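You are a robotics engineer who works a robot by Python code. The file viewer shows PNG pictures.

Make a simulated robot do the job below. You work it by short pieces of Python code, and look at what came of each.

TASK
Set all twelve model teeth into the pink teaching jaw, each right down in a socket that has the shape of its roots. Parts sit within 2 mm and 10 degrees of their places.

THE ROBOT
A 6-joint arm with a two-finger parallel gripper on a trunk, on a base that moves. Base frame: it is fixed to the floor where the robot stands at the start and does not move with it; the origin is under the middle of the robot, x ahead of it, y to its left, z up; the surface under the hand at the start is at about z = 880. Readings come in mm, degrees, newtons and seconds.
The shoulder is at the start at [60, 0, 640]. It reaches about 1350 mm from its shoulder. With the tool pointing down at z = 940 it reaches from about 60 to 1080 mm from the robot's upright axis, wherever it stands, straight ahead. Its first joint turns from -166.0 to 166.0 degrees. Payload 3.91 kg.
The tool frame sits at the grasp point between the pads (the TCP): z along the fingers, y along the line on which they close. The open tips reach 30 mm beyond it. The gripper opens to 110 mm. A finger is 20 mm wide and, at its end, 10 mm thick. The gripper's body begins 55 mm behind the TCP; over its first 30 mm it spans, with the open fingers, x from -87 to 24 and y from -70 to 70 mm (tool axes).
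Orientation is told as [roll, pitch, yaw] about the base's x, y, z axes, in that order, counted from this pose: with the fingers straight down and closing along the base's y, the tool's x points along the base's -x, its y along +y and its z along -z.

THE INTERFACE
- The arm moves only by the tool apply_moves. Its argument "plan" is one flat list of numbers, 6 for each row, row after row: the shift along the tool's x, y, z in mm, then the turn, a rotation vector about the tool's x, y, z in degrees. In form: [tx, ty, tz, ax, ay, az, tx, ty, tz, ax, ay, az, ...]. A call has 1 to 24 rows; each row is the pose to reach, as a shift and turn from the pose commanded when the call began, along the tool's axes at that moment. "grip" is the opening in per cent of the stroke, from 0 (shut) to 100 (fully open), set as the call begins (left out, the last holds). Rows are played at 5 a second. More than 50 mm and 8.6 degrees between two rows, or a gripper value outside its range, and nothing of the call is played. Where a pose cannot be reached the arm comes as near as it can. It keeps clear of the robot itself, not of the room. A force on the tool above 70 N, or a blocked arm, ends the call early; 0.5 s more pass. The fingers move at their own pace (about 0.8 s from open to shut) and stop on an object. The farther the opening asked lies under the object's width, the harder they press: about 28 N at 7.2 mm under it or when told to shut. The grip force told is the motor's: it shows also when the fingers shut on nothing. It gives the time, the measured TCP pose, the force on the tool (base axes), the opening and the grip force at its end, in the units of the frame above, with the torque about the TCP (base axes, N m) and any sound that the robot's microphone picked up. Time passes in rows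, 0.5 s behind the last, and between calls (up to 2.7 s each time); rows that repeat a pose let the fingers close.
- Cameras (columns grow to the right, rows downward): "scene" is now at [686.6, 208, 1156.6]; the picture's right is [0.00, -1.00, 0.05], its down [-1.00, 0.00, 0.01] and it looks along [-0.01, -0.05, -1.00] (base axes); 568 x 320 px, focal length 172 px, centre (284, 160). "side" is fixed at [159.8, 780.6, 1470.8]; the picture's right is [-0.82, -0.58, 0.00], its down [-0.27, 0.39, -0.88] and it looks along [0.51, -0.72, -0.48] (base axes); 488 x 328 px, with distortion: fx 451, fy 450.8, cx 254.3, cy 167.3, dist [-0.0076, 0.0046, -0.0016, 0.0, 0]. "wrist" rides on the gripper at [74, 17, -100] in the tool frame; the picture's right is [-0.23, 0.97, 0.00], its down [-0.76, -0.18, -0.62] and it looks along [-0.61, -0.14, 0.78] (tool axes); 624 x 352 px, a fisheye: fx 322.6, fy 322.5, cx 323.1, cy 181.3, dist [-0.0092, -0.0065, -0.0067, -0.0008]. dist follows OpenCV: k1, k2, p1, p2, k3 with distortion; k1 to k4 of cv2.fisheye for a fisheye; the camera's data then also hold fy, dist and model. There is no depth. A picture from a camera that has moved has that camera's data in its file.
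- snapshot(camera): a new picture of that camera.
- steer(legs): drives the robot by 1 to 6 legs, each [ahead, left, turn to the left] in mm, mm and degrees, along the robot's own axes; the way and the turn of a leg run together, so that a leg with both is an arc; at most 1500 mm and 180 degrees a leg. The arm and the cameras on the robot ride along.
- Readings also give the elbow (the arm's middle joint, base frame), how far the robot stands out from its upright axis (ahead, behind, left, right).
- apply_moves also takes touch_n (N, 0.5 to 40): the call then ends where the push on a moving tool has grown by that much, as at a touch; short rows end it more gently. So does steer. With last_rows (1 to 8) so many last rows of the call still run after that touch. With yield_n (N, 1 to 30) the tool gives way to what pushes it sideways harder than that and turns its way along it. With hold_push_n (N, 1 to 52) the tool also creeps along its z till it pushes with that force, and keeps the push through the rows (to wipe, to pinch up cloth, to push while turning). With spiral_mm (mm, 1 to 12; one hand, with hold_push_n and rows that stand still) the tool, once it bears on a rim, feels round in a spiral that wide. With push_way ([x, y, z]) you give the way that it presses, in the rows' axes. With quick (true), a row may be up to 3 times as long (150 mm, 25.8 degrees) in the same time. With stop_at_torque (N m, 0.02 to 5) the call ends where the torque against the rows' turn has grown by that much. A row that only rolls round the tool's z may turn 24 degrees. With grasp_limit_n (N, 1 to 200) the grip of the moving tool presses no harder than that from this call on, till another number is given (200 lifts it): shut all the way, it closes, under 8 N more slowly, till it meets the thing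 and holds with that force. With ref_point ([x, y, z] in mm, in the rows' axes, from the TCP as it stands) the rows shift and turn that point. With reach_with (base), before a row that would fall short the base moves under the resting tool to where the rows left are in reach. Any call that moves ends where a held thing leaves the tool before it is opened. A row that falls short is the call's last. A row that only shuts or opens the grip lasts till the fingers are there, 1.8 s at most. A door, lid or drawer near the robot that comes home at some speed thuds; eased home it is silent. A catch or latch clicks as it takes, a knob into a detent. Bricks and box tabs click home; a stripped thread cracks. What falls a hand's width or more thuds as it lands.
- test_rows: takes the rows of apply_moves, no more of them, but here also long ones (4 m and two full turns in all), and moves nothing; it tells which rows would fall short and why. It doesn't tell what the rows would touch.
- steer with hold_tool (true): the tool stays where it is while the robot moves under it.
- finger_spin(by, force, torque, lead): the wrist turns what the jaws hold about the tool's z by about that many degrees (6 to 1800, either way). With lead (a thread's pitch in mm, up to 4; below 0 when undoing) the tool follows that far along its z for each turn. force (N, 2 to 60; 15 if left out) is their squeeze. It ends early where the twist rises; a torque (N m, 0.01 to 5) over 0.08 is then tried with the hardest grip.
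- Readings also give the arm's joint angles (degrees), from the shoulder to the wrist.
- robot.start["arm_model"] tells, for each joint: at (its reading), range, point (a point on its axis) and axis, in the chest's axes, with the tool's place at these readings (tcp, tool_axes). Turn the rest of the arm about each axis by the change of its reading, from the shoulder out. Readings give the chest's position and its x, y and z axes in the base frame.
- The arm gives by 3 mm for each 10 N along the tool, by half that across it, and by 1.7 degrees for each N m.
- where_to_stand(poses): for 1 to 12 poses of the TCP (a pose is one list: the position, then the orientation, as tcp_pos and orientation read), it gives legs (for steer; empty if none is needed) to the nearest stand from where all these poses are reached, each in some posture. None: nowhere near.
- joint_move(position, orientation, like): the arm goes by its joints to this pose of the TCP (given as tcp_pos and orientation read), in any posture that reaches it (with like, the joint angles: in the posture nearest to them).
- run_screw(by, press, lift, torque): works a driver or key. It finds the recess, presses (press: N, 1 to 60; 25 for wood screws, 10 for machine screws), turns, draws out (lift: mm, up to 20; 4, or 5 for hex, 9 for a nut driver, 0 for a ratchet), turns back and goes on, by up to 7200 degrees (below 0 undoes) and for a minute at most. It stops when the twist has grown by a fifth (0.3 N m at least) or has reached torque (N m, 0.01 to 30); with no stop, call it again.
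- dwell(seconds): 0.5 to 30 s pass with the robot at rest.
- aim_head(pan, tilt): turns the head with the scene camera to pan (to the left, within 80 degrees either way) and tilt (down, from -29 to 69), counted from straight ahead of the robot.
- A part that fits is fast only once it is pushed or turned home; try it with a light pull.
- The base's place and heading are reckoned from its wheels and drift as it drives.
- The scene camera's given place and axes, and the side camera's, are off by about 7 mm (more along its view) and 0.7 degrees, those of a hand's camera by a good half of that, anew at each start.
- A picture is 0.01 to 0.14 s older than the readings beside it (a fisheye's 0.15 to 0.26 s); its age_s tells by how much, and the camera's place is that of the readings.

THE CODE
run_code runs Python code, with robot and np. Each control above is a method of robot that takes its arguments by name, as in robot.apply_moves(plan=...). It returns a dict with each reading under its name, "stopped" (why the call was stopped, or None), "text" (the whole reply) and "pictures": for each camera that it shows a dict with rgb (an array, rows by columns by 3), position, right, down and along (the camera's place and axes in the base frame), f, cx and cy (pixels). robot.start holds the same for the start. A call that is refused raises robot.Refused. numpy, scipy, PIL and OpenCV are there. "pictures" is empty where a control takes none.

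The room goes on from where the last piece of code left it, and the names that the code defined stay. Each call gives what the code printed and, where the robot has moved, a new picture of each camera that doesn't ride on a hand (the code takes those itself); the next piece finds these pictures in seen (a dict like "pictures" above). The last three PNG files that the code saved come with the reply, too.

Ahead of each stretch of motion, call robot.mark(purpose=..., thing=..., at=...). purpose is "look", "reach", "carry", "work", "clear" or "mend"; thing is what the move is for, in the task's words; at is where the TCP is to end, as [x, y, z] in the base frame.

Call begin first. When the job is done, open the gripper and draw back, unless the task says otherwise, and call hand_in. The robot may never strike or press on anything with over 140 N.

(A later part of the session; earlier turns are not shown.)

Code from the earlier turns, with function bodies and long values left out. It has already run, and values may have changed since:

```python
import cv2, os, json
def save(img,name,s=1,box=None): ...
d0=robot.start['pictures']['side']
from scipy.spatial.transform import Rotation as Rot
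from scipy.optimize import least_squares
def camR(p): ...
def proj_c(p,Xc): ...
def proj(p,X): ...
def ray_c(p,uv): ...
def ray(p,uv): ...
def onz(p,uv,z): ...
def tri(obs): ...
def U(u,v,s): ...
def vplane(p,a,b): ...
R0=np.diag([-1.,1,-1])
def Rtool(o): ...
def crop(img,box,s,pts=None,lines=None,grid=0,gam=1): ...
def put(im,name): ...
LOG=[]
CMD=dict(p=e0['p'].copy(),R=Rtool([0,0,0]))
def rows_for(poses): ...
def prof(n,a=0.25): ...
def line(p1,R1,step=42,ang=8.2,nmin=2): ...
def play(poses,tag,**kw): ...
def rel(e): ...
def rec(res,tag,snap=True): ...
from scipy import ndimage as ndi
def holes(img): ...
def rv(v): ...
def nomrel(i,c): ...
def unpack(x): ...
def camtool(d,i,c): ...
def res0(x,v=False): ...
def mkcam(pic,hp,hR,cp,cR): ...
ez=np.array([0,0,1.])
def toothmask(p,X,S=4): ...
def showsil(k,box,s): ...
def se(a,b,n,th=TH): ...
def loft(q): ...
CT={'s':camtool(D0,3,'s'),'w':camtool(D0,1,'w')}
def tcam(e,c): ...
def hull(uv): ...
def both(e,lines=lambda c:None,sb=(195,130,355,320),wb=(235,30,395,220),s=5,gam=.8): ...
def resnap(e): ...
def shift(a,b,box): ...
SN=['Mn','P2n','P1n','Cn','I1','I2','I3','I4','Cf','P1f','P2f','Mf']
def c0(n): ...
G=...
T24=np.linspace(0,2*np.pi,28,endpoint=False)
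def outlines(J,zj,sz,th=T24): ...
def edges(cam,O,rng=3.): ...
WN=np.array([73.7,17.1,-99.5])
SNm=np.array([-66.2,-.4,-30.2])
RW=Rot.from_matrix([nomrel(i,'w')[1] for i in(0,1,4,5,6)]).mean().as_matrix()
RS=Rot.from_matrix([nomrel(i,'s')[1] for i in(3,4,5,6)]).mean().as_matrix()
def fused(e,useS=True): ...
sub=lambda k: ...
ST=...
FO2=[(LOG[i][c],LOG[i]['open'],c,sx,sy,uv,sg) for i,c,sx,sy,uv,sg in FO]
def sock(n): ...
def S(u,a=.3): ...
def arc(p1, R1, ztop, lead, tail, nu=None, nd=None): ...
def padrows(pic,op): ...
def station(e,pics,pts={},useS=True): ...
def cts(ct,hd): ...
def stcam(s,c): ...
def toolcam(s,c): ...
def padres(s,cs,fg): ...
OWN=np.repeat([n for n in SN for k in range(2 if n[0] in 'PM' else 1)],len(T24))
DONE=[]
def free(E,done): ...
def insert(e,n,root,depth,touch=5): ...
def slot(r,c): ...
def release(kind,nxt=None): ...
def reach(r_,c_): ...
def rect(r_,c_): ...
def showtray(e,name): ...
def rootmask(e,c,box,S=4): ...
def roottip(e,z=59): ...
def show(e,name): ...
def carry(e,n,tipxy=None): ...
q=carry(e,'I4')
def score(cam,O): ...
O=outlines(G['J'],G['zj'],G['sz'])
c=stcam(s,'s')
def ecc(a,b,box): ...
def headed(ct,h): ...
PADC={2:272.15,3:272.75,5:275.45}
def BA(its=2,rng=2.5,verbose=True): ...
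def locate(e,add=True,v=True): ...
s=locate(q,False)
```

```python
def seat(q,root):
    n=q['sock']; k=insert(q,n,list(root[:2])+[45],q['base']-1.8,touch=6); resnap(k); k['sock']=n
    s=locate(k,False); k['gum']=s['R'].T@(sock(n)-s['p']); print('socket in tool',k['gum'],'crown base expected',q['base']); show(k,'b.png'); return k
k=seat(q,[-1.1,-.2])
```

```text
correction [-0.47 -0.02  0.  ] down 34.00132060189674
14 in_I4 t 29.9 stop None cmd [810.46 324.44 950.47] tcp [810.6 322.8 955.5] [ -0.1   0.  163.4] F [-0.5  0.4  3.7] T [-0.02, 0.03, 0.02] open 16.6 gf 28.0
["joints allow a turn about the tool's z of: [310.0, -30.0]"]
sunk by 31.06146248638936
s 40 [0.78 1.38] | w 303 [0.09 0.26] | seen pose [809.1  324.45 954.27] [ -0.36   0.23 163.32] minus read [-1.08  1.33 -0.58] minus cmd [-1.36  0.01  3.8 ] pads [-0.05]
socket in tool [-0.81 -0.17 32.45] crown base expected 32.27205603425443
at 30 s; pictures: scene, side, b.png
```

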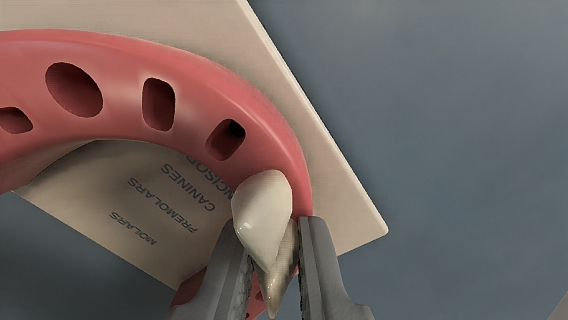

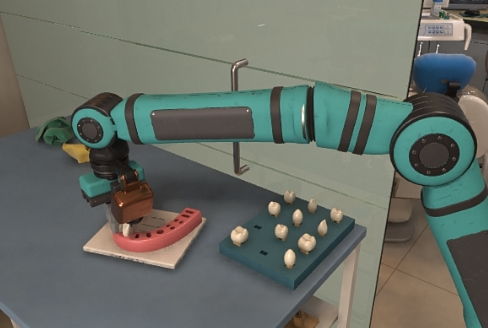

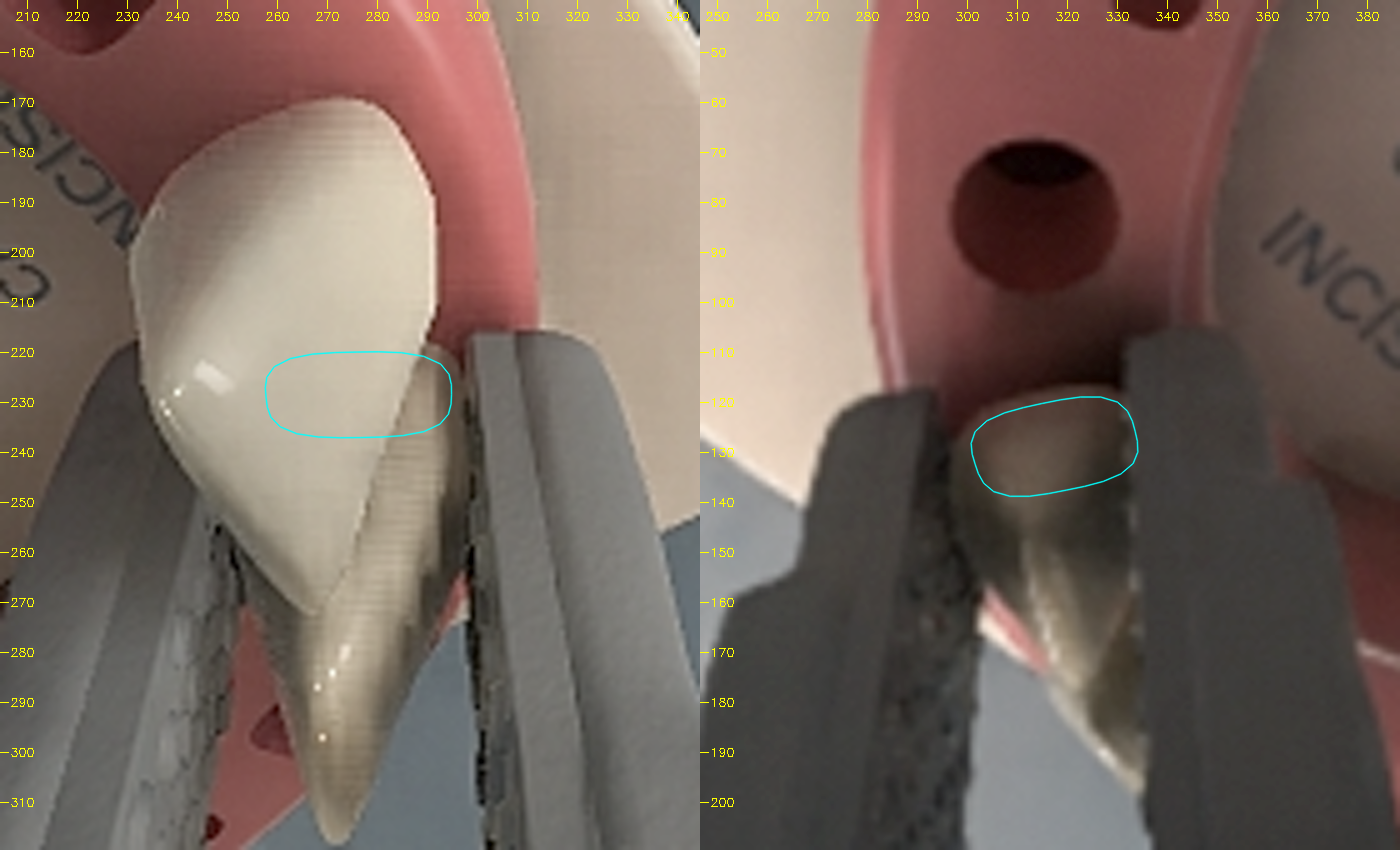

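```python
def locate(e,add=True,v=True):
    s=station(e,dict(s=e['s'],w=e['w'])); O=outlines(G['J'],G['zj'],G['sz']); Of=O.reshape(-1,3); s['done']=list(DONE)
    h=(s['R'].T@np.r_[G['dW'],0])[:2]; s['hd']=dict(s=h,a=h); cc=cts(CT,s['hd'])
    for rng in(6,5,3.5,2.5,1.5):
        E={c:free(edges(stcam(s,c),O,rng),DONE) for c in 'sw'}
        def f(x,v=False):
            p=s['p']+x[:3]; R=s['R']@rv(x[3:6])
            r=[(p-s['p0'])/.6,Rot.from_matrix(s['R0'].T@R).as_rotvec(degrees=True)/[.07,.07,.15]]
            for c,(idx,q,n) in E.items():
                if len(idx)<12: continue
                d=((proj_c(e[c],((Of[idx]-p)@R-cc[c][0])@cc[c][1])-q)*n).sum(1)+G['eb'][int(c=='w')]
                r.append(np.sign(d)*np.sqrt(np.log1p((d/.4)**2)) if rng<3 else d/(1+d*d)**.25/.8)
                if v: print(c,len(idx),np.percentile(np.abs(d),[50,90]),end=' | ')
            return np.concatenate(r)
        so=least_squares(f,np.zeros(6))
        if rng==1.5 and v: f(so.x,True)
        s['p']=s['p']+so.x[:3]; s['R']=s['R']@rv(so.x[3:6])
    if v: print('seen pose',s['p'],Rot.from_matrix(s['R']@R0).as_euler('xyz',degrees=True),'minus read',s['p']-s['p0'],'minus cmd',s['p']-e['cmd'][0],'pads',np.array(padres(s,cc['s'],G['fg']))/4)
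    if add: ST.append(s)
    e['st']=s; return s
s=locate(k,False); print(s['R'].T@(sock('I4')-s['p']))
a0_,w0_,s3_=stcam(ST[0],'a'),stcam(ST[0],'w'),stcam(ST[1],'s')
print('handle foot',tri([(a0_,U(1408,232,3)),(s3_,U(1268,880,3))]))
n1,c1=vplane(a0_,U(1264,855,3),U(1395,958,3)); n2,c2=vplane(w0_,U(30,50,2),U(150,3,2)); print(n1,n2,np.cross(n1,n2))
n2,c2=vplane(d0,U(1262,0,3),U(1110,984,3)); print([np.linalg.solve(np.array([n1[:2],n2[:2]]),[c1-n1[2]*z,c2-n2[2]*z]) for z in(800,)])
DONE.append('I4'); o=release('I'); assert o['open']>28
put(both(o),'b.png')
e=reach(2,2); showtray(e,'a.png'); save(e['w']['rgb'],'c.png',2)
```

```text
s 34 [0.86 1.9 ] | w 303 [0.09 0.26] | seen pose [809.1  324.52 954.02] [ -0.28   0.11 163.35] minus read [-1.08  1.4  -0.83] minus cmd [-1.36  0.08  3.55] pads [-0.05]
[-0.73 -0.15 32.2 ]
handle foot (array([ 825.96, -135.23,  857.42]), [array([-1.5, -0.5]), array([-0.7,  1.3])])
[-0.78  0.63  0.05] [ 0.95 -0.3   0.04] [ 0.04  0.08 -0.36]
[array([ 408.13, -109.85])]
15 open t 31.5 stop None cmd [810.46 324.44 950.47] tcp [810.4 322.6 955.4] [  0.   -0.1 163.4] F [ 0.2 -0.1 -0.1] T [-0.01, 0.03, 0.03] open 32.4 gf 0.1
16 at_22 t 35.6 stop None cmd [480.12  87.8  942.4 ] tcp [480.3  86.5 944.2] [-0.3  0.2 87.4] F [-0.2 -0.1 -0.3] T [0.01, -0.02, 0.0] open 32.4 gf 0.1
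slot in tool [ 0.47  1.14 41.48] pose minus cmd [-0.16 -1.01  2.98] read minus cmd [-0.28 -1.14  2.21]
at 36 s; pictures: scene, side, b.png, a.png, c.png
```

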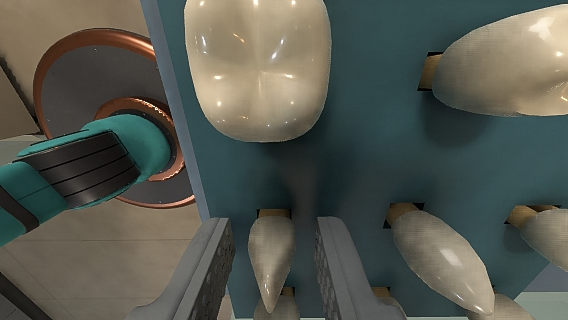

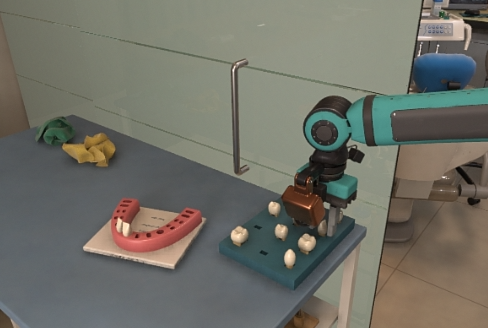

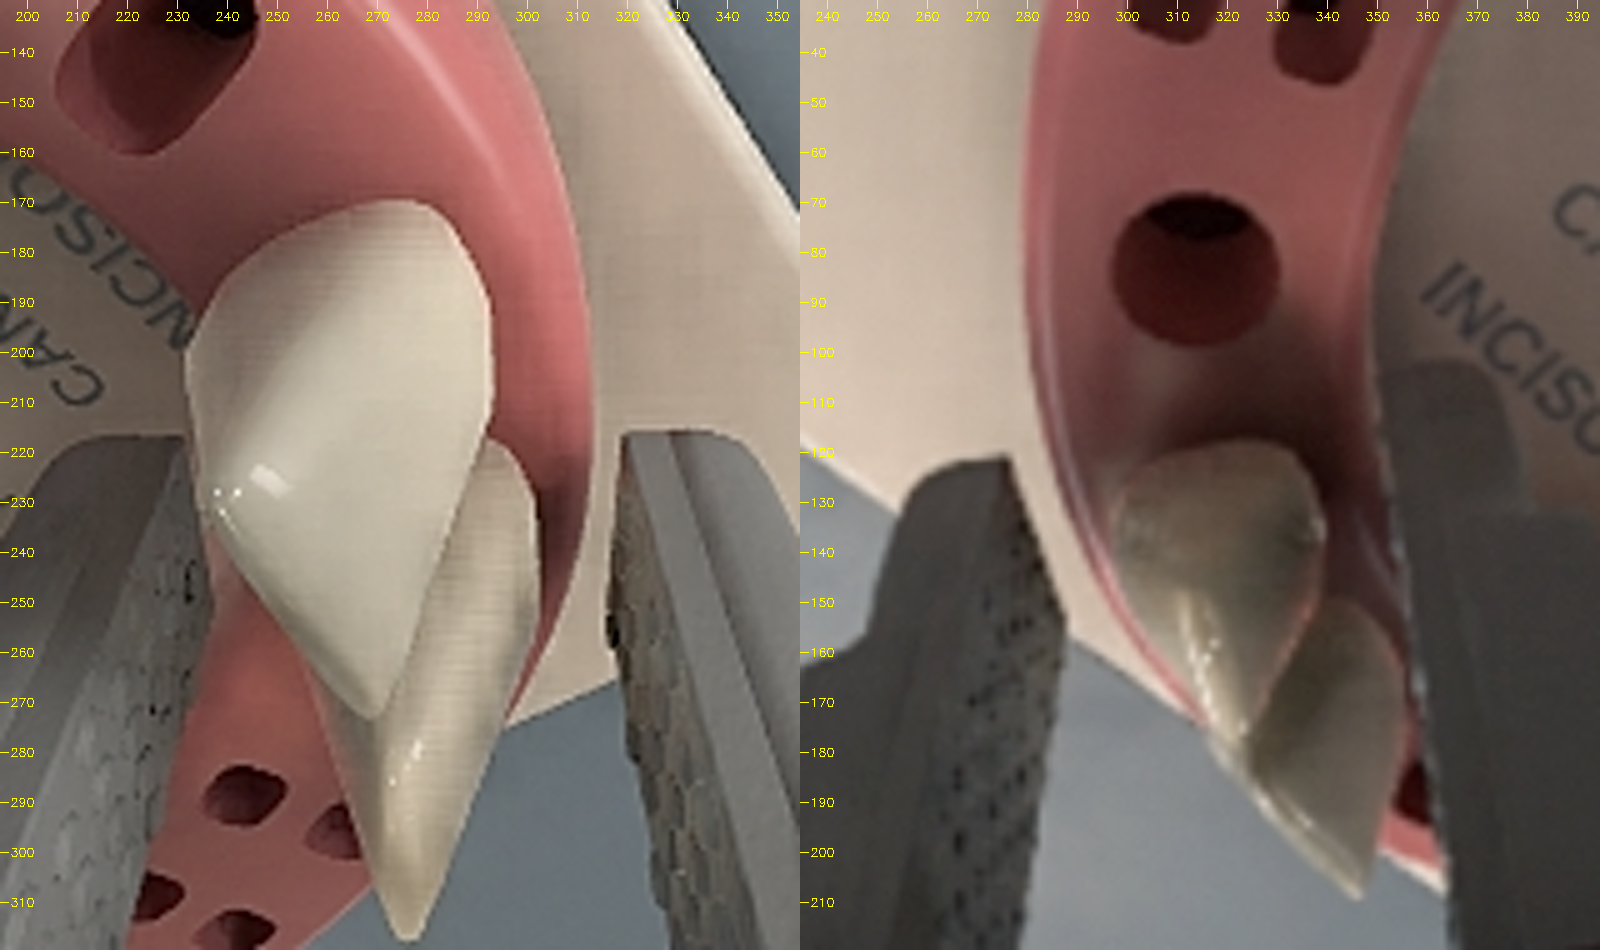

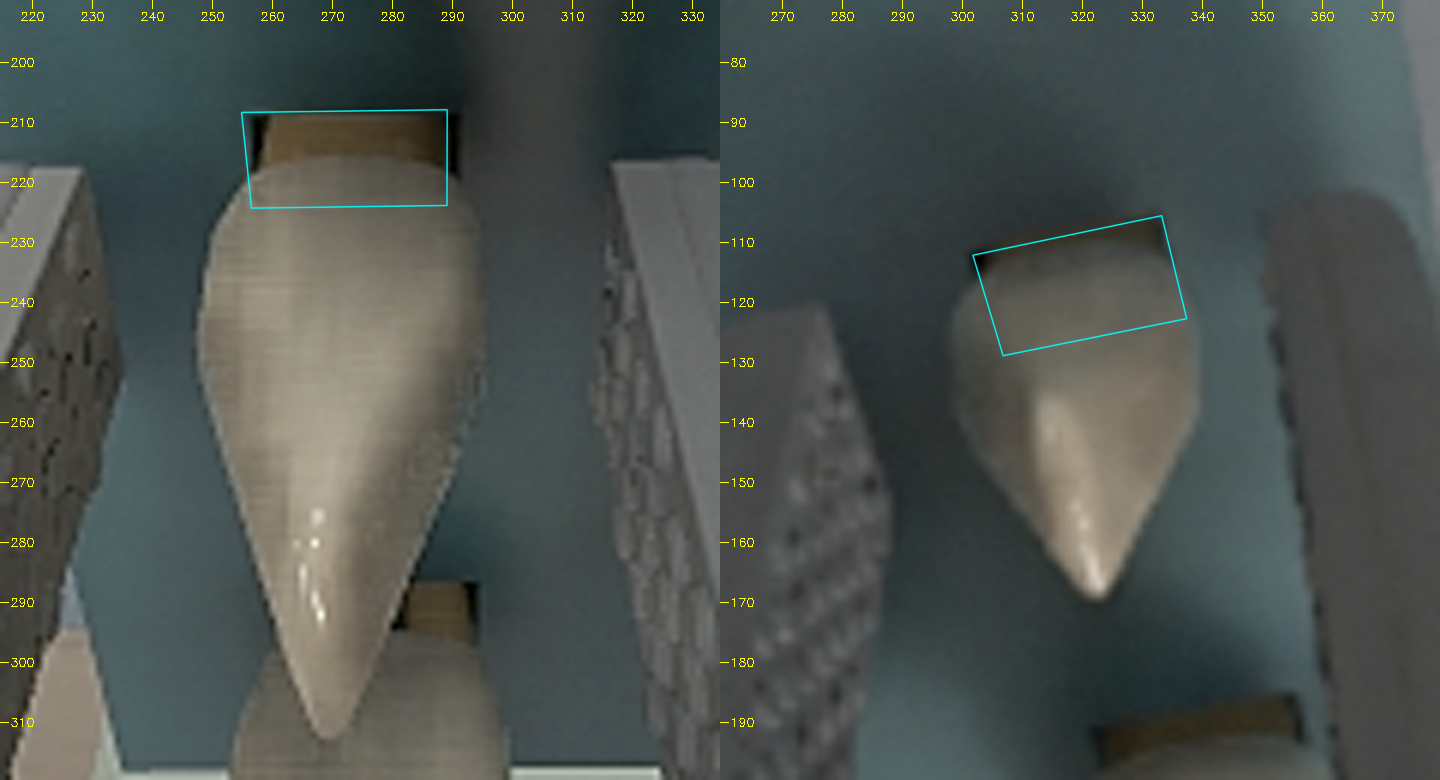

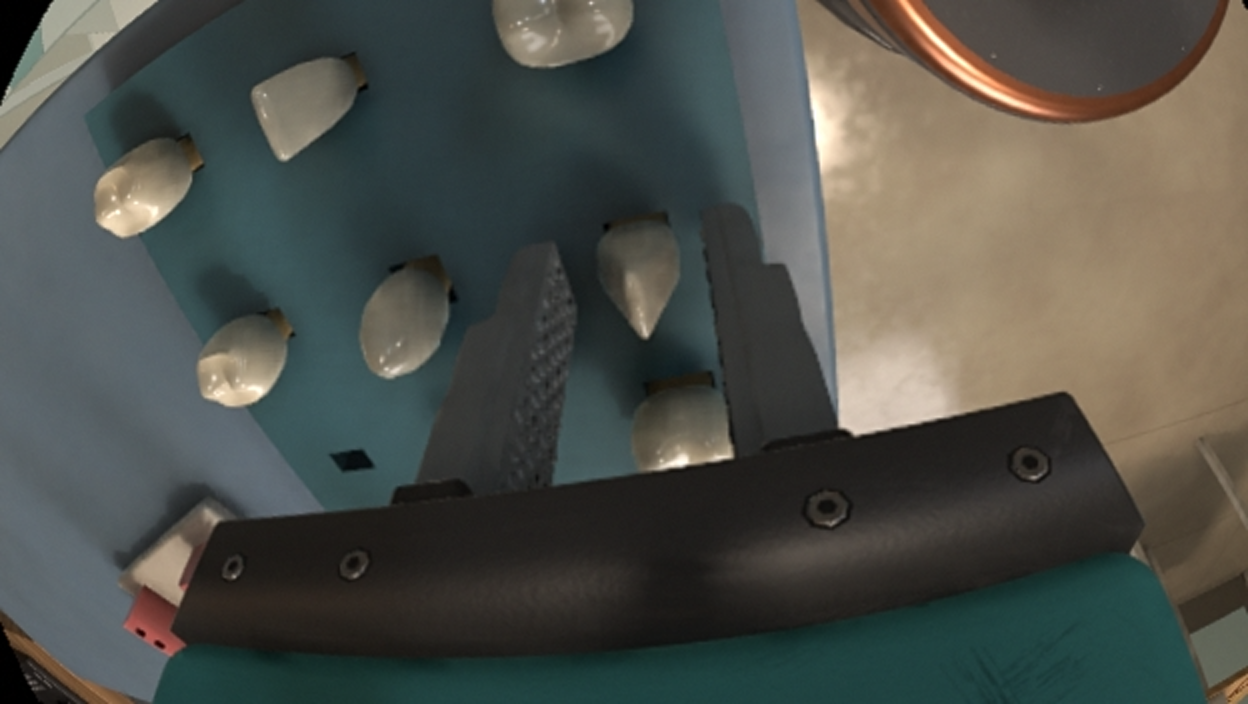

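```python
O=outlines(G['J'],G['zj'],G['sz']); s=k['st']; c=stcam(s,'s'); c2=stcam(s,'w')
put(crop(c['rgb'],(0,0,400,320),4,lines=[proj(c,np.r_[o,o[:1]]) for o in O if ((o-c['position'])@c['along']).min()>5]),'a.png')
put(crop(c2['rgb'],(200,0,624,260),4,lines=[proj(c2,np.r_[o,o[:1]]) for o in O]),'b.png')
for q_ in LOG[3:]:
    p,R=fused(q_); print(q_['tag'],p,p-q_['cmd'][0],q_['res']['joint angles'],q_['res']['robot x, y, heading'])
```

```text
aim2 [ 599.13  142.92 1005.82] [-0.87 -0.08  0.82] [-14.9, -3.8, 0.0, 100.9, -0.1, 82.9, -73.7] [-0.5, -0.8, -0.3]
at1 [601.19 140.18 942.47] [-1.18 -1.14  1.02] [-14.7, -3.2, 0.0, 106.9, -0.3, 76.0, -72.9] [-0.5, -0.8, -0.3]
grip1 [601.13 140.64 942.3 ] [-1.24 -0.68  0.85] [-14.7, -3.1, 0.0, 106.9, -0.3, 76.1, -72.9] [-0.5, -0.8, -0.3]
lift1 [ 602.16  139.49 1000.76] [-0.22 -1.83  1.32] [-14.6, -3.6, 0.0, 101.2, -0.3, 82.2, -73.0] [-0.5, -0.8, -0.3]
pre_I3 [786.86 328.31 985.65] [-0.78 -0.34  1.14] [-24.4, 19.7, 0.0, 73.8, -0.2, 86.4, 17.8] [-0.5, -0.8, -0.3]
in_I3 [788.15 326.97 955.01] [-0.79 -1.15  1.76] [-24.2, 19.9, 0.0, 76.8, -0.1, 83.3, 17.7] [-0.5, -0.8, -0.3]
press_I3 [788.03 326.9  954.44] [-0.91 -1.52  3.2 ] [-24.2, 19.9, 0.0, 76.9, -0.1, 83.2, 17.7] [-0.5, -0.8, -0.3]
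open [787.56 326.68 952.94] [-1.38 -1.75  1.7 ] [-24.2, 19.8, 0.0, 77.1, -0.1, 83.1, 17.7] [-0.5, -0.8, -0.3]
at_10 [543.82 202.44 942.73] [-0.88 -1.21  0.83] [-22.7, -6.4, 0.0, 110.2, -0.1, 76.1, -64.6] [-0.5, -0.8, -0.3]
grip [543.6  202.29 942.63] [-1.11 -1.36  0.73] [-22.7, -6.4, 0.0, 110.2, -0.1, 76.2, -64.6] [-0.5, -0.8, -0.3]
pre_I4 [810.28 324.11 985.91] [-0.64 -0.34  1.44] [-23.4, 21.8, 0.0, 70.8, 0.1, 87.1, -140.0] [-0.5, -0.8, -0.3]
in_I4 [810.18 323.12 954.85] [-0.28 -1.32  4.38] [-23.3, 21.7, 0.0, 74.2, 0.1, 83.8, -140.1] [-0.5, -0.8, -0.3]
open [809.94 322.92 954.71] [-0.52 -1.51  4.24] [-23.4, 21.7, 0.0, 74.2, 0.1, 83.9, -140.1] [-0.5, -0.8, -0.3]
at_22 [479.84  86.65 944.61] [-0.28 -1.14  2.21] [-11.8, -15.9, 0.0, 118.3, -0.2, 77.4, -75.6] [-0.5, -0.8, -0.3]
at 36 s; pictures: a.png, b.png
```

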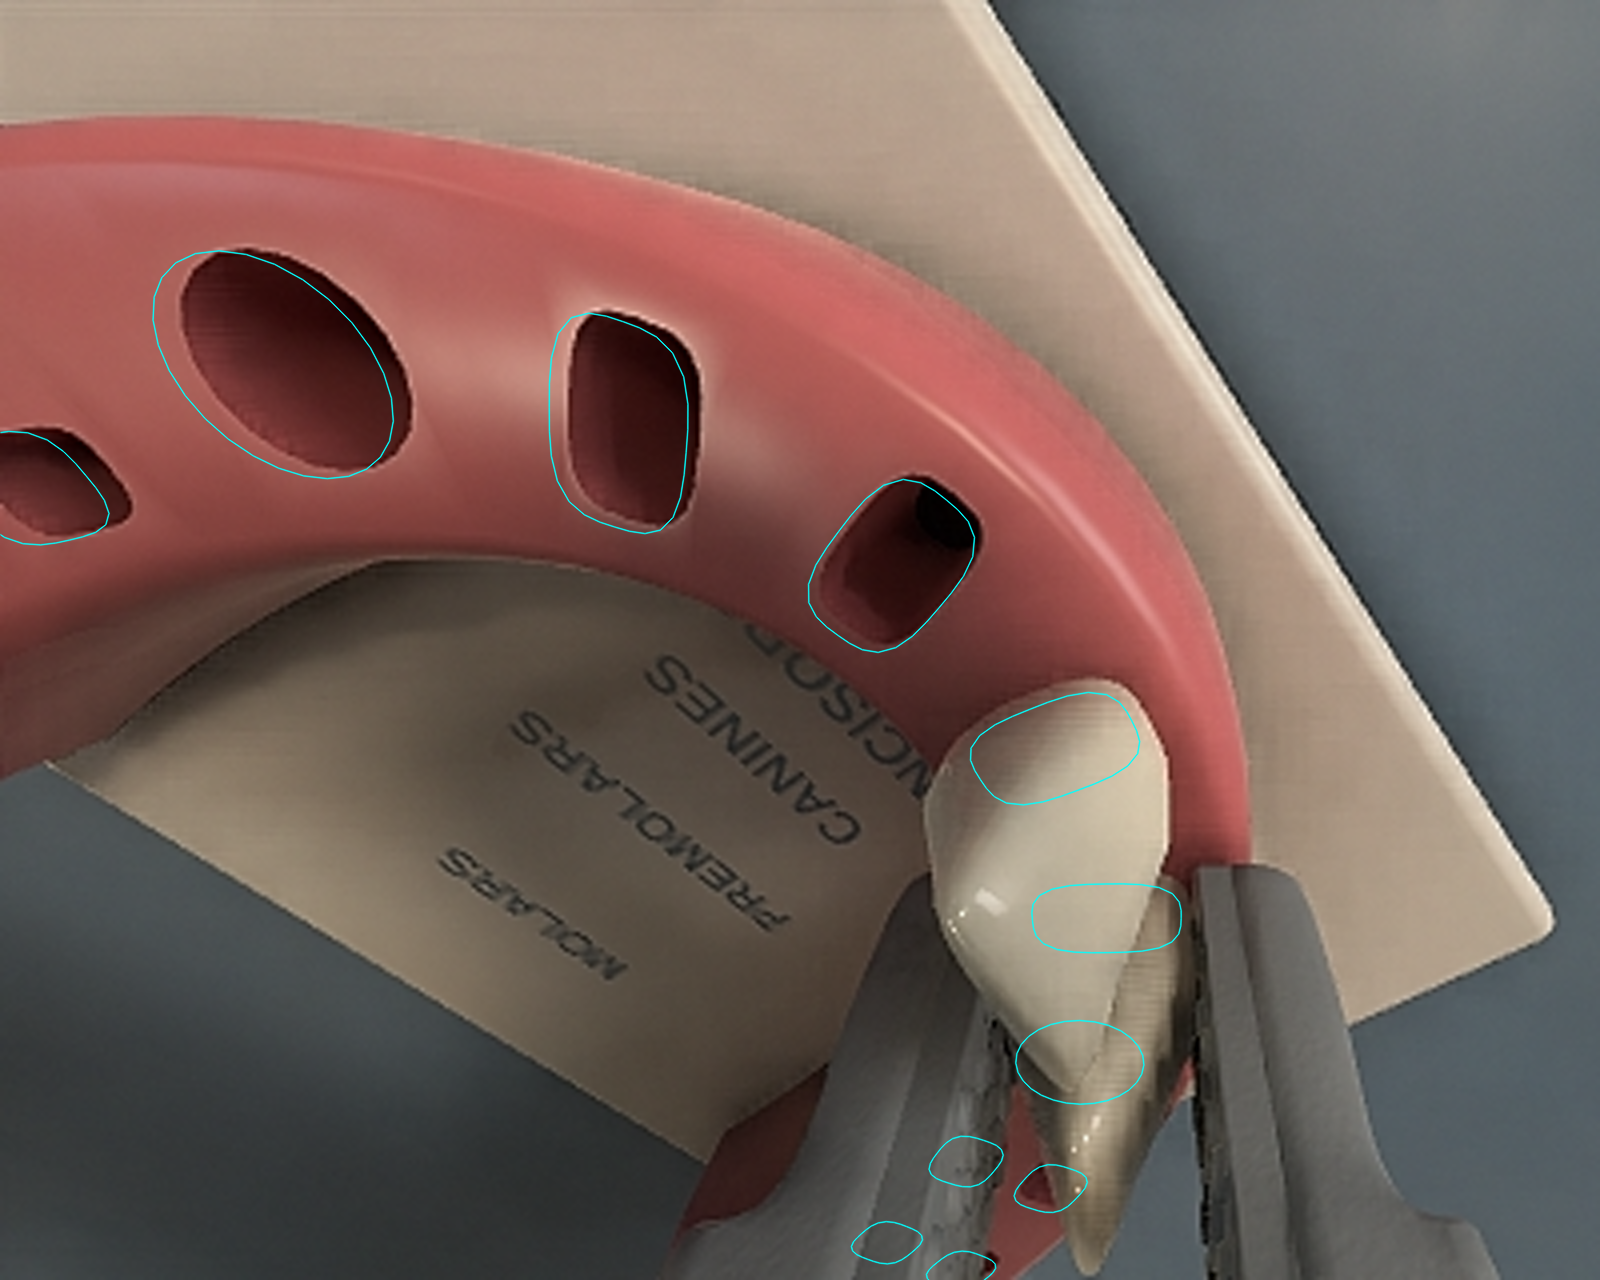

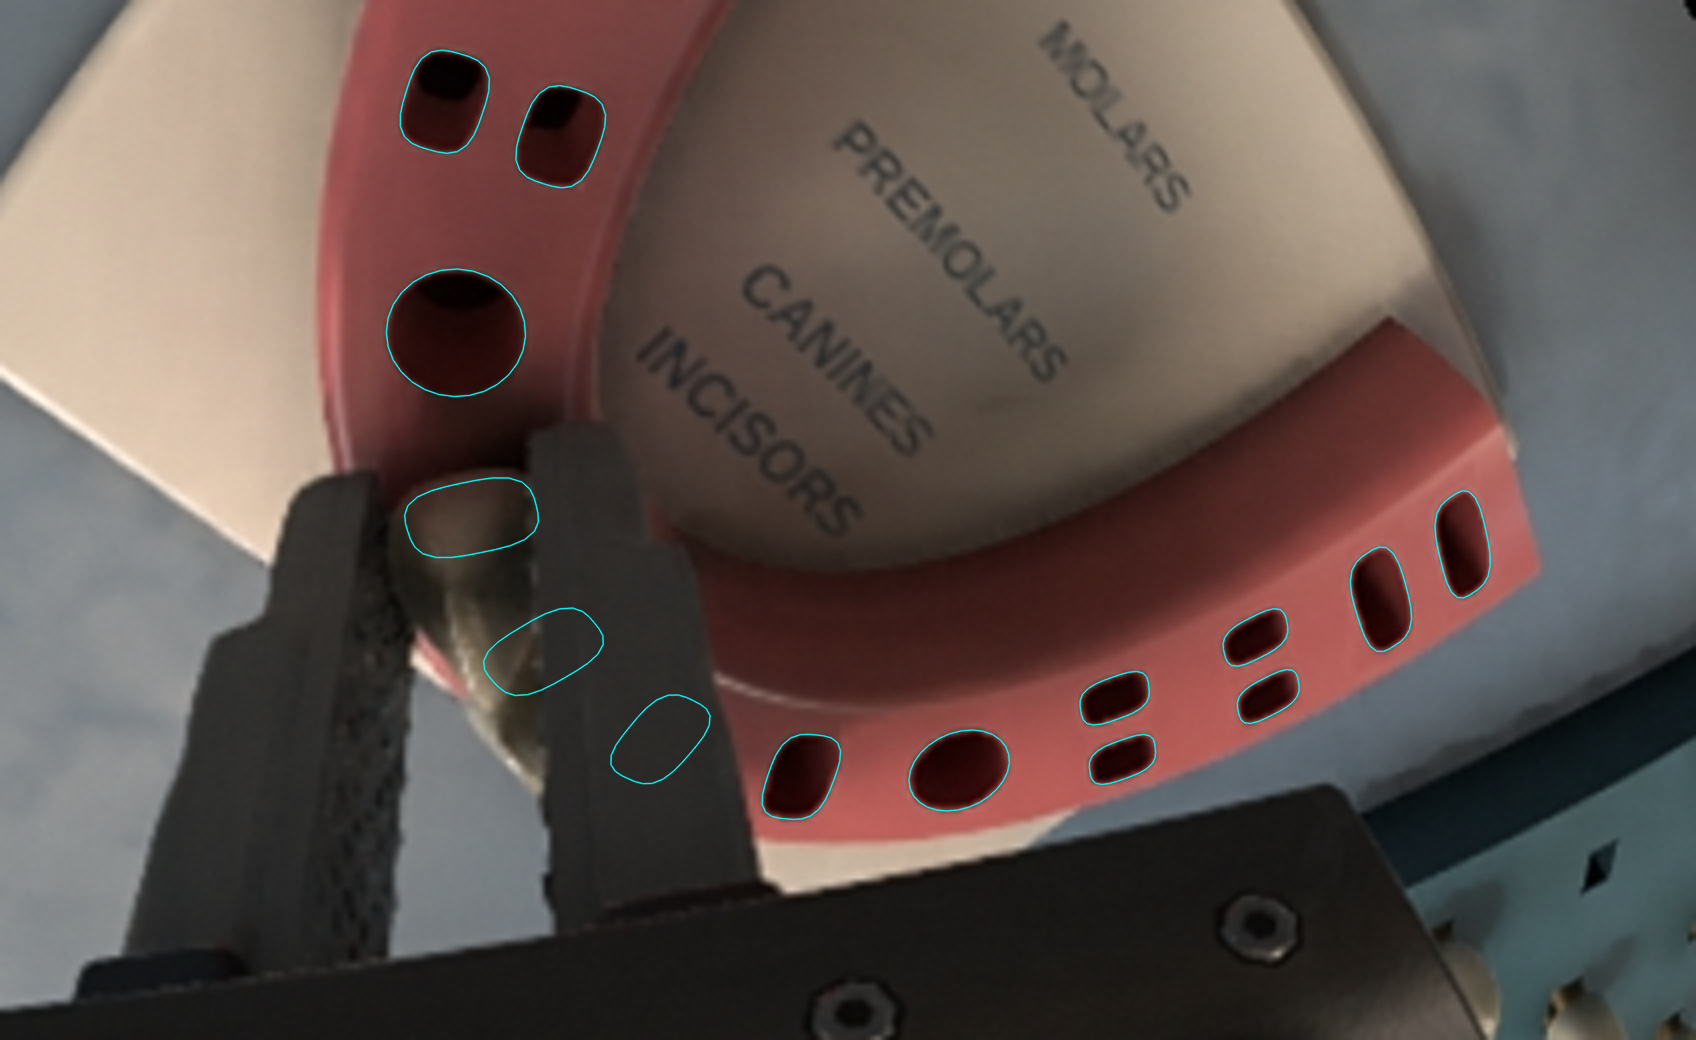

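```python
def locate1(e,cams,sig=(.07,.07,.15),rngs=(6,5,3.5,2.5,1.5)):
    s=station(e,dict(s=e['s'],w=e['w'])); O=outlines(G['J'],G['zj'],G['sz']); Of=O.reshape(-1,3)
    h=(s['R'].T@np.r_[G['dW'],0])[:2]; s['hd']=dict(s=h,a=h); cc=cts(CT,s['hd'])
    for rng in rngs:
        E={c:free(edges(stcam(s,c),O,rng),DONE) for c in cams}
        def f(x,v=False):
            p=s['p']+x[:3]; R=s['R']@rv(x[3:6])
            r=[(p-s['p0'])/2,Rot.from_matrix(s['R0'].T@R).as_rotvec(degrees=True)/sig]
            for c,(idx,q,n) in E.items():
                d=((proj_c(e[c],((Of[idx]-p)@R-cc[c][0])@cc[c][1])-q)*n).sum(1)+G['eb'][int(c=='w')]
                r.append(d/(1+d*d)**.25/.4)
                if v: print(c,len(idx),np.percentile(np.abs(d),[50,90]),end=' | ')
            return np.concatenate(r)
        so=least_squares(f,np.zeros(6))
        if rng==1.5: f(so.x,True)
        s['p']=s['p']+so.x[:3]; s['R']=s['R']@rv(so.x[3:6])
    print(e['tag'],s['p'],Rot.from_matrix(s['R']@R0).as_euler('xyz',degrees=True),'minus read',s['p']-s['p0'],Rot.from_matrix(s['R0']@R0).as_euler('xyz',degrees=True))
for i in(7,9,10,13,14,15):
    for c in('w','s','sw'): locate1(LOG[i],c)
```

```text
w 244 [0.11 0.24] | pre_I3 [786.69 327.99 984.99] [-0.26  0.28  6.49] minus read [-0.17 -0.32 -0.66] [-0.25  0.23  6.5 ]
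s 279 [0.1  0.22] | pre_I3 [786.58 327.9  985.37] [-0.16  0.26  6.51] minus read [-0.28 -0.42 -0.28] [-0.25  0.23  6.5 ]
s 278 [0.1  0.23] | w 245 [0.11 0.28] | pre_I3 [786.62 327.94 985.34] [-0.17  0.26  6.49] minus read [-0.24 -0.37 -0.31] [-0.25  0.23  6.5 ]
w 242 [0.09 0.23] | press_I3 [788.1  327.14 954.13] [-0.21  0.31  6.47] minus read [ 0.07  0.24 -0.31] [-0.18  0.23  6.52]
s 150 [0.09 0.22] | press_I3 [788.01 327.13 954.38] [-0.07  0.24  6.51] minus read [-0.02  0.23 -0.06] [-0.18  0.23  6.52]
s 149 [0.11 0.23] | w 242 [0.09 0.27] | press_I3 [788.02 327.12 954.33] [-0.11  0.25  6.51] minus read [-0.01  0.22 -0.11] [-0.18  0.23  6.52]
w 289 [0.1  0.26] | open [787.39 326.75 952.13] [-0.18  0.33  6.48] minus read [-0.17  0.08 -0.81] [-0.21  0.23  6.52]
s 130 [0.1  0.26] | open [787.44 326.69 953.03] [-0.08  0.24  6.52] minus read [-0.12  0.01  0.09] [-0.21  0.23  6.52]
s 130 [0.46 0.87] | w 289 [0.27 0.72] | open [787.35 326.85 952.68] [-0.24  0.17  6.4 ] minus read [-0.21  0.18 -0.26] [-0.21  0.23  6.52]
w 308 [0.1  0.25] | pre_I4 [810.15 324.4  986.68] [ -0.15  -0.03 163.38] minus read [-0.13  0.29  0.77] [ -0.09   0.   163.43]
s 188 [0.08 0.2 ] | pre_I4 [809.95 324.38 986.19] [ -0.09  -0.01 163.39] minus read [-0.33  0.27  0.28] [ -0.09   0.   163.43]
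s 188 [0.09 0.23] | w 308 [0.12 0.32] | pre_I4 [810.05 324.41 986.33] [ -0.13  -0.09 163.39] minus read [-0.23  0.3   0.42] [ -0.09   0.   163.43]
w 303 [0.09 0.25] | in_I4 [809.07 324.58 953.71] [ -0.2    0.   163.38] minus read [-1.11  1.46 -1.13] [ -0.15   0.03 163.41]
s 84 [0.11 0.25] | in_I4 [809.31 324.03 954.84] [ -0.11  -0.08 163.39] minus read [-0.87  0.91 -0.01] [ -0.15   0.03 163.41]
s 47 [0.71 1.85] | w 303 [0.14 0.31] | in_I4 [809.12 324.35 954.5 ] [ -0.45   0.24 163.32] minus read [-1.06  1.23 -0.35] [ -0.15   0.03 163.41]
w 277 [0.1  0.26] | open [809.54 324.42 953.98] [ -0.12  -0.07 163.38] minus read [-0.4   1.5  -0.73] [ -0.04  -0.05 163.41]
s 139 [0.12 0.34] | open [809.19 323.67 954.59] [  0.04  -0.16 163.34] minus read [-0.75  0.75 -0.12] [ -0.04  -0.05 163.41]
s 86 [0.78 1.49] | w 277 [0.13 0.39] | open [809.46 324.18 954.35] [ -0.29   0.08 163.3 ] minus read [-0.48  1.26 -0.36] [ -0.04  -0.05 163.41]
at 36 s; pictures: none, as the robot has not moved
```

```python
for i in (9,10,13,14,15,16):
    print(i,LOG[i]['tag'],[ecc(LOG[3]['w']['rgb'],LOG[i]['w']['rgb'],b) for b in((106,273,127,294),(399,241,428,268),(500,218,530,246))],LOG[i]['w']['position'],LOG[i]['s']['position'],LOG[i]['p'])
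for j in range(3):
    a=robot.snapshot(camera='wrist'); b=robot.snapshot(camera='scene')
    print(a['taken'],a['pictures']['wrist']['position'],b['pictures']['scene']['position'],ecc(e['w']['rgb'],a['pictures']['wrist']['rgb'],(295,100,345,175)),ecc(e['s']['rgb'],b['pictures']['scene']['rgb'],(245,200,300,300)))
goal=CMD['p']+[0,0,-2.5]
robot.mark(purpose='reach',thing='model tooth (incisor)',at=list(slot(2,2)+ez*39))
e=play([(goal,CMD['R'])],'at_22b'); resnap(e); e['slot']=(2,2); showtray(e,'a.png')
```

```text
9 press_I3 [array([0.38, 0.  ]), array([0.  , 0.12]), array([0.25, 0.12])] [ 713.1  335.4 1055.1] [853.9 334.6 984.3] [788.2 326.9 953.6]
10 open [array([0.38, 0.  ]), array([0.  , 0.12]), array([0.25, 0.12])] [ 712.   335.8 1052.6] [853.5 334.2 982.9] [788.3 326.3 953. ]
13 pre_I4 [array([-0.38, -0.25]), array([-0.12,  0.  ]), array([0.12, 0.12])] [ 875.1  286.7 1085.7] [ 747.1  343.  1015.9] [811.  324.3 985.8]
14 in_I4 [array([-0.25, -0.38]), array([-0.12,  0.12]), array([0.12, 0.  ])] [ 875.7  285.5 1054. ] [746.5 342.6 984.7] [810.6 322.8 955.5]
15 open [array([-0.25, -0.38]), array([-0.12,  0.12]), array([0.12, 0.12])] [ 875.6  285.4 1053.8] [746.3 342.5 984.6] [810.4 322.6 955.4]
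16 at_22 [array([-0.12,  0.  ]), array([-0.12,  0.  ]), array([0., 0.])] [ 459.2   14.5 1044.9] [482.5 152.8 974.4] [480.3  86.5 944.2]
 [ 459.2   14.5 1044.9] [482.5 152.8 974.4] [0. 0.] [0. 0.]
 [ 459.2   14.5 1044.9] [482.5 152.8 974.4] [0. 0.] [0. 0.]
 [ 459.2   14.5 1044.9] [482.5 152.8 974.4] [0. 0.] [0. 0.]
17 at_22b t 36.2 stop None cmd [480.12  87.8  939.9 ] tcp [478.9  85.4 944. ] [-0.3  0.2 87.4] F [-0.2  0.  -0.6] T [-0.01, -0.05, 0.03] open 32.4 gf 0.1
slot in tool [-0.13 -0.01 39.28] pose minus cmd [-1.28 -1.59  3.28] read minus cmd [-1.3  -1.51  3.18]
at 36 s; pictures: scene, side, a.png
```

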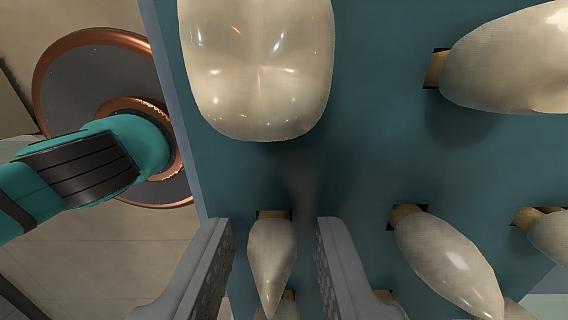

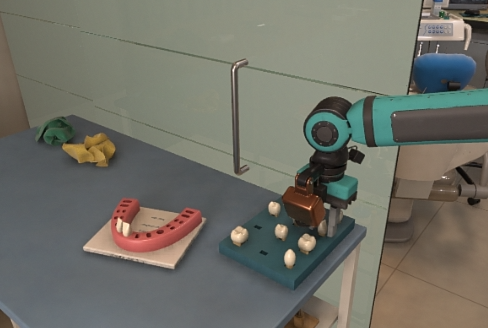

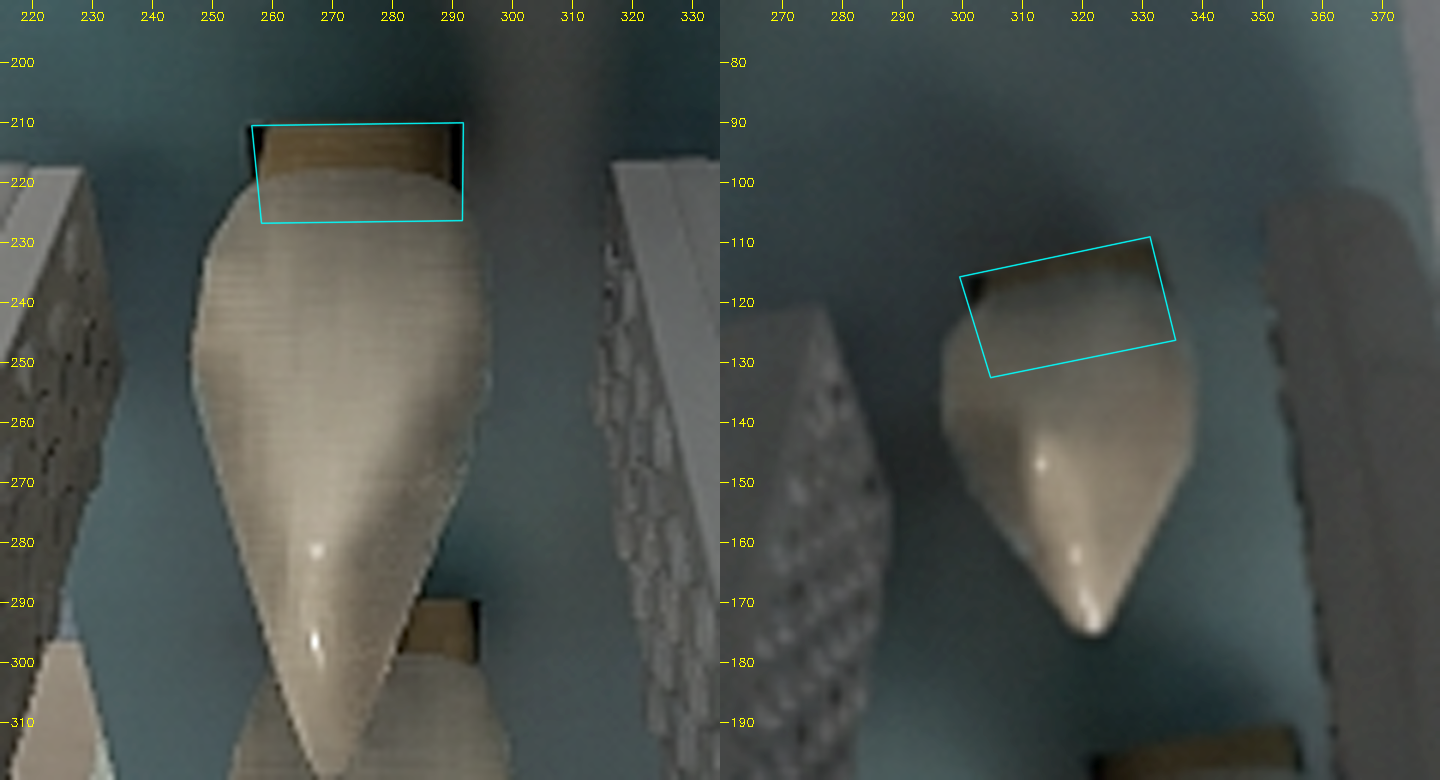

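```python
OFFJ=np.array([-1.0,-.3,3.6])
q=carry(e,'I2')
for c in('w','s'): locate1(q,c)
```

```text
18 grip t 36.8 stop None cmd [480.12  87.8  939.9 ] tcp [478.8  85.8 943.8] [-0.2  0.2 87.4] F [ 0.4  0.2 -0.3] T [-0.04, -0.01, 0.02] open 16.5 gf 28.5
19 pre_I2 t 40.7 stop None cmd [767.8  320.52 982.5 ] tcp [767.2 320.5 984.4] [-0.1  0.2 30.2] F [-0.1  0.1 -0.4] T [-0.03, 0.02, -0.02] open 16.5 gf 28.6
s 304 [0.15 0.38] | w 281 [0.68 1.35] | seen pose [767.53 320.95 984.02] [-0.06  0.37 30.32] minus read [ 0.54  0.46 -0.28] minus cmd [-0.27  0.43  1.52] pads [-0.29 -0.02]
root tip edges {'s': array([-0.91,  3.12]), 'w': array([ 0.02, -0.33])}
tip [-0.45  1.39 59.28] socket in tool [ 0.47 -0.21 62.21]
w 313 [0.11 0.26] | pre_I2 [767.49 321.43 985.35] [-0.13  0.32 30.34] minus read [0.5  0.94 1.05] [-0.16  0.25 30.28]
s 304 [0.11 0.25] | pre_I2 [767.28 320.87 983.94] [-0.09  0.29 30.37] minus read [ 0.28  0.39 -0.37] [-0.16  0.25 30.28]
at 41 s; pictures: scene, side, a.png
```

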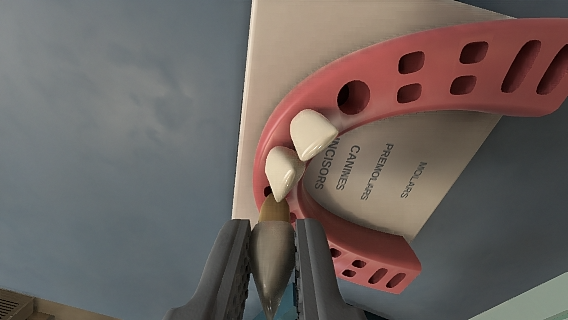

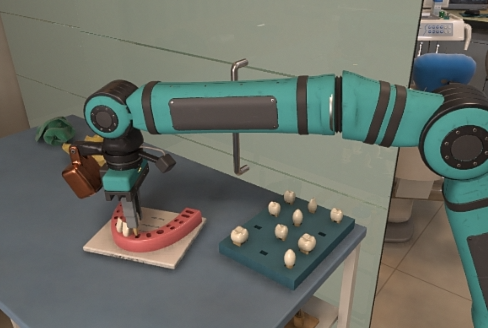

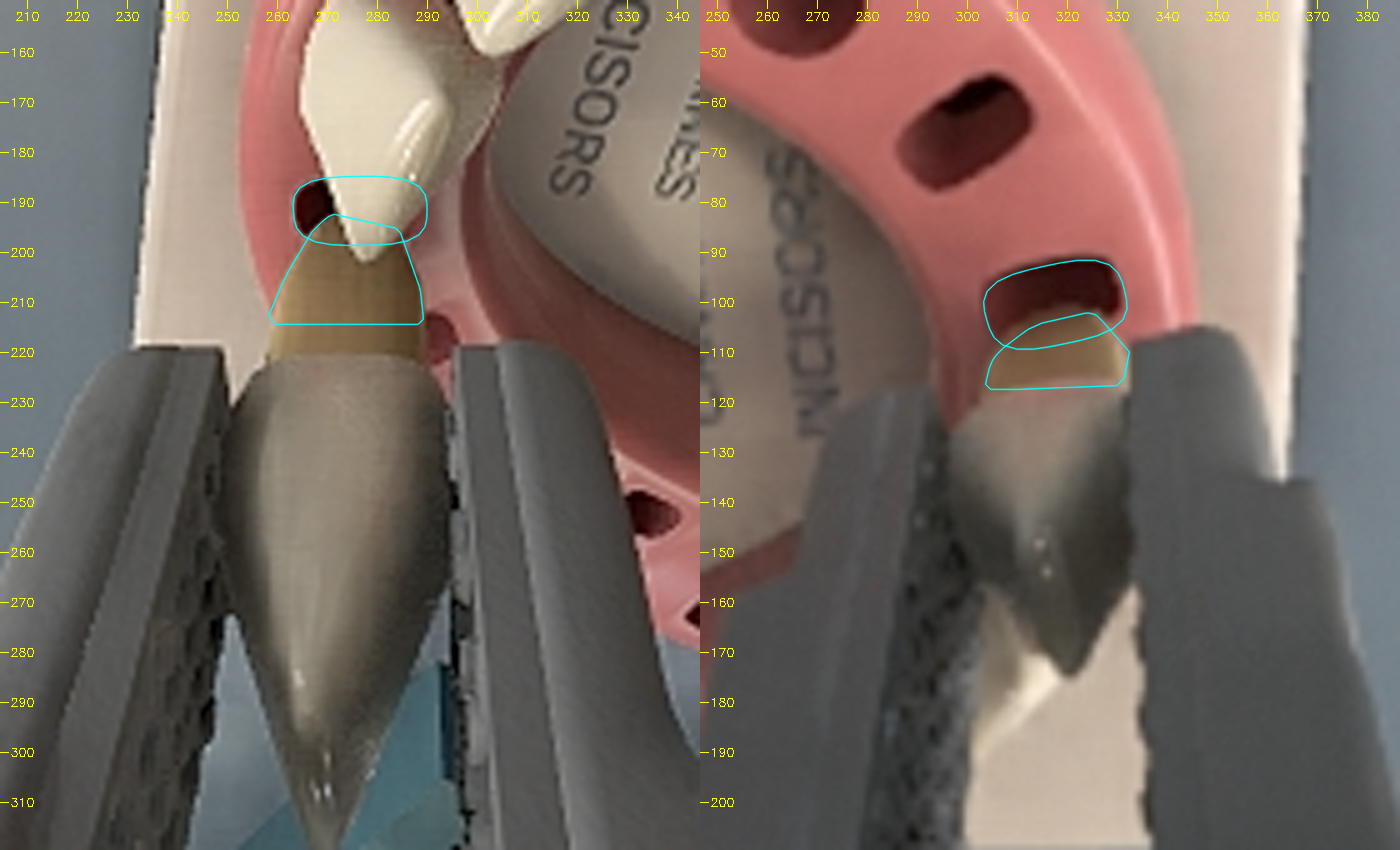

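```python
print(q['w']['age_s'],q['s']['age_s'],q['w']['position'],q['s']['position'])
resnap(q); print(q['w']['age_s'],q['s']['age_s'],q['w']['position'],q['s']['position'])
for c in('w','s'): locate1(q,c)
ST.pop(); s=locate(q); print('socket in tool',s['R'].T@(sock('I2')-s['p'])); show(q,'a.png')
```

```text
0.198 0.035 [ 694.6  298.  1084.3] [ 824.6  354.2 1013.9]
0.198 0.035 [ 694.6  298.  1084.3] [ 824.6  354.2 1013.9]
w 314 [0.11 0.28] | pre_I2 [767.49 321.42 985.35] [-0.13  0.32 30.34] minus read [0.49 0.94 1.04] [-0.16  0.25 30.28]
s 307 [0.11 0.25] | pre_I2 [767.27 320.88 983.93] [-0.1   0.29 30.37] minus read [ 0.27  0.39 -0.37] [-0.16  0.25 30.28]
s 305 [0.15 0.4 ] | w 281 [0.68 1.37] | seen pose [767.54 320.95 984.02] [-0.06  0.37 30.32] minus read [ 0.54  0.46 -0.28] minus cmd [-0.26  0.44  1.52] pads [-0.28 -0.02]
socket in tool [ 0.47 -0.21 62.21]
at 41 s; pictures: a.png
```

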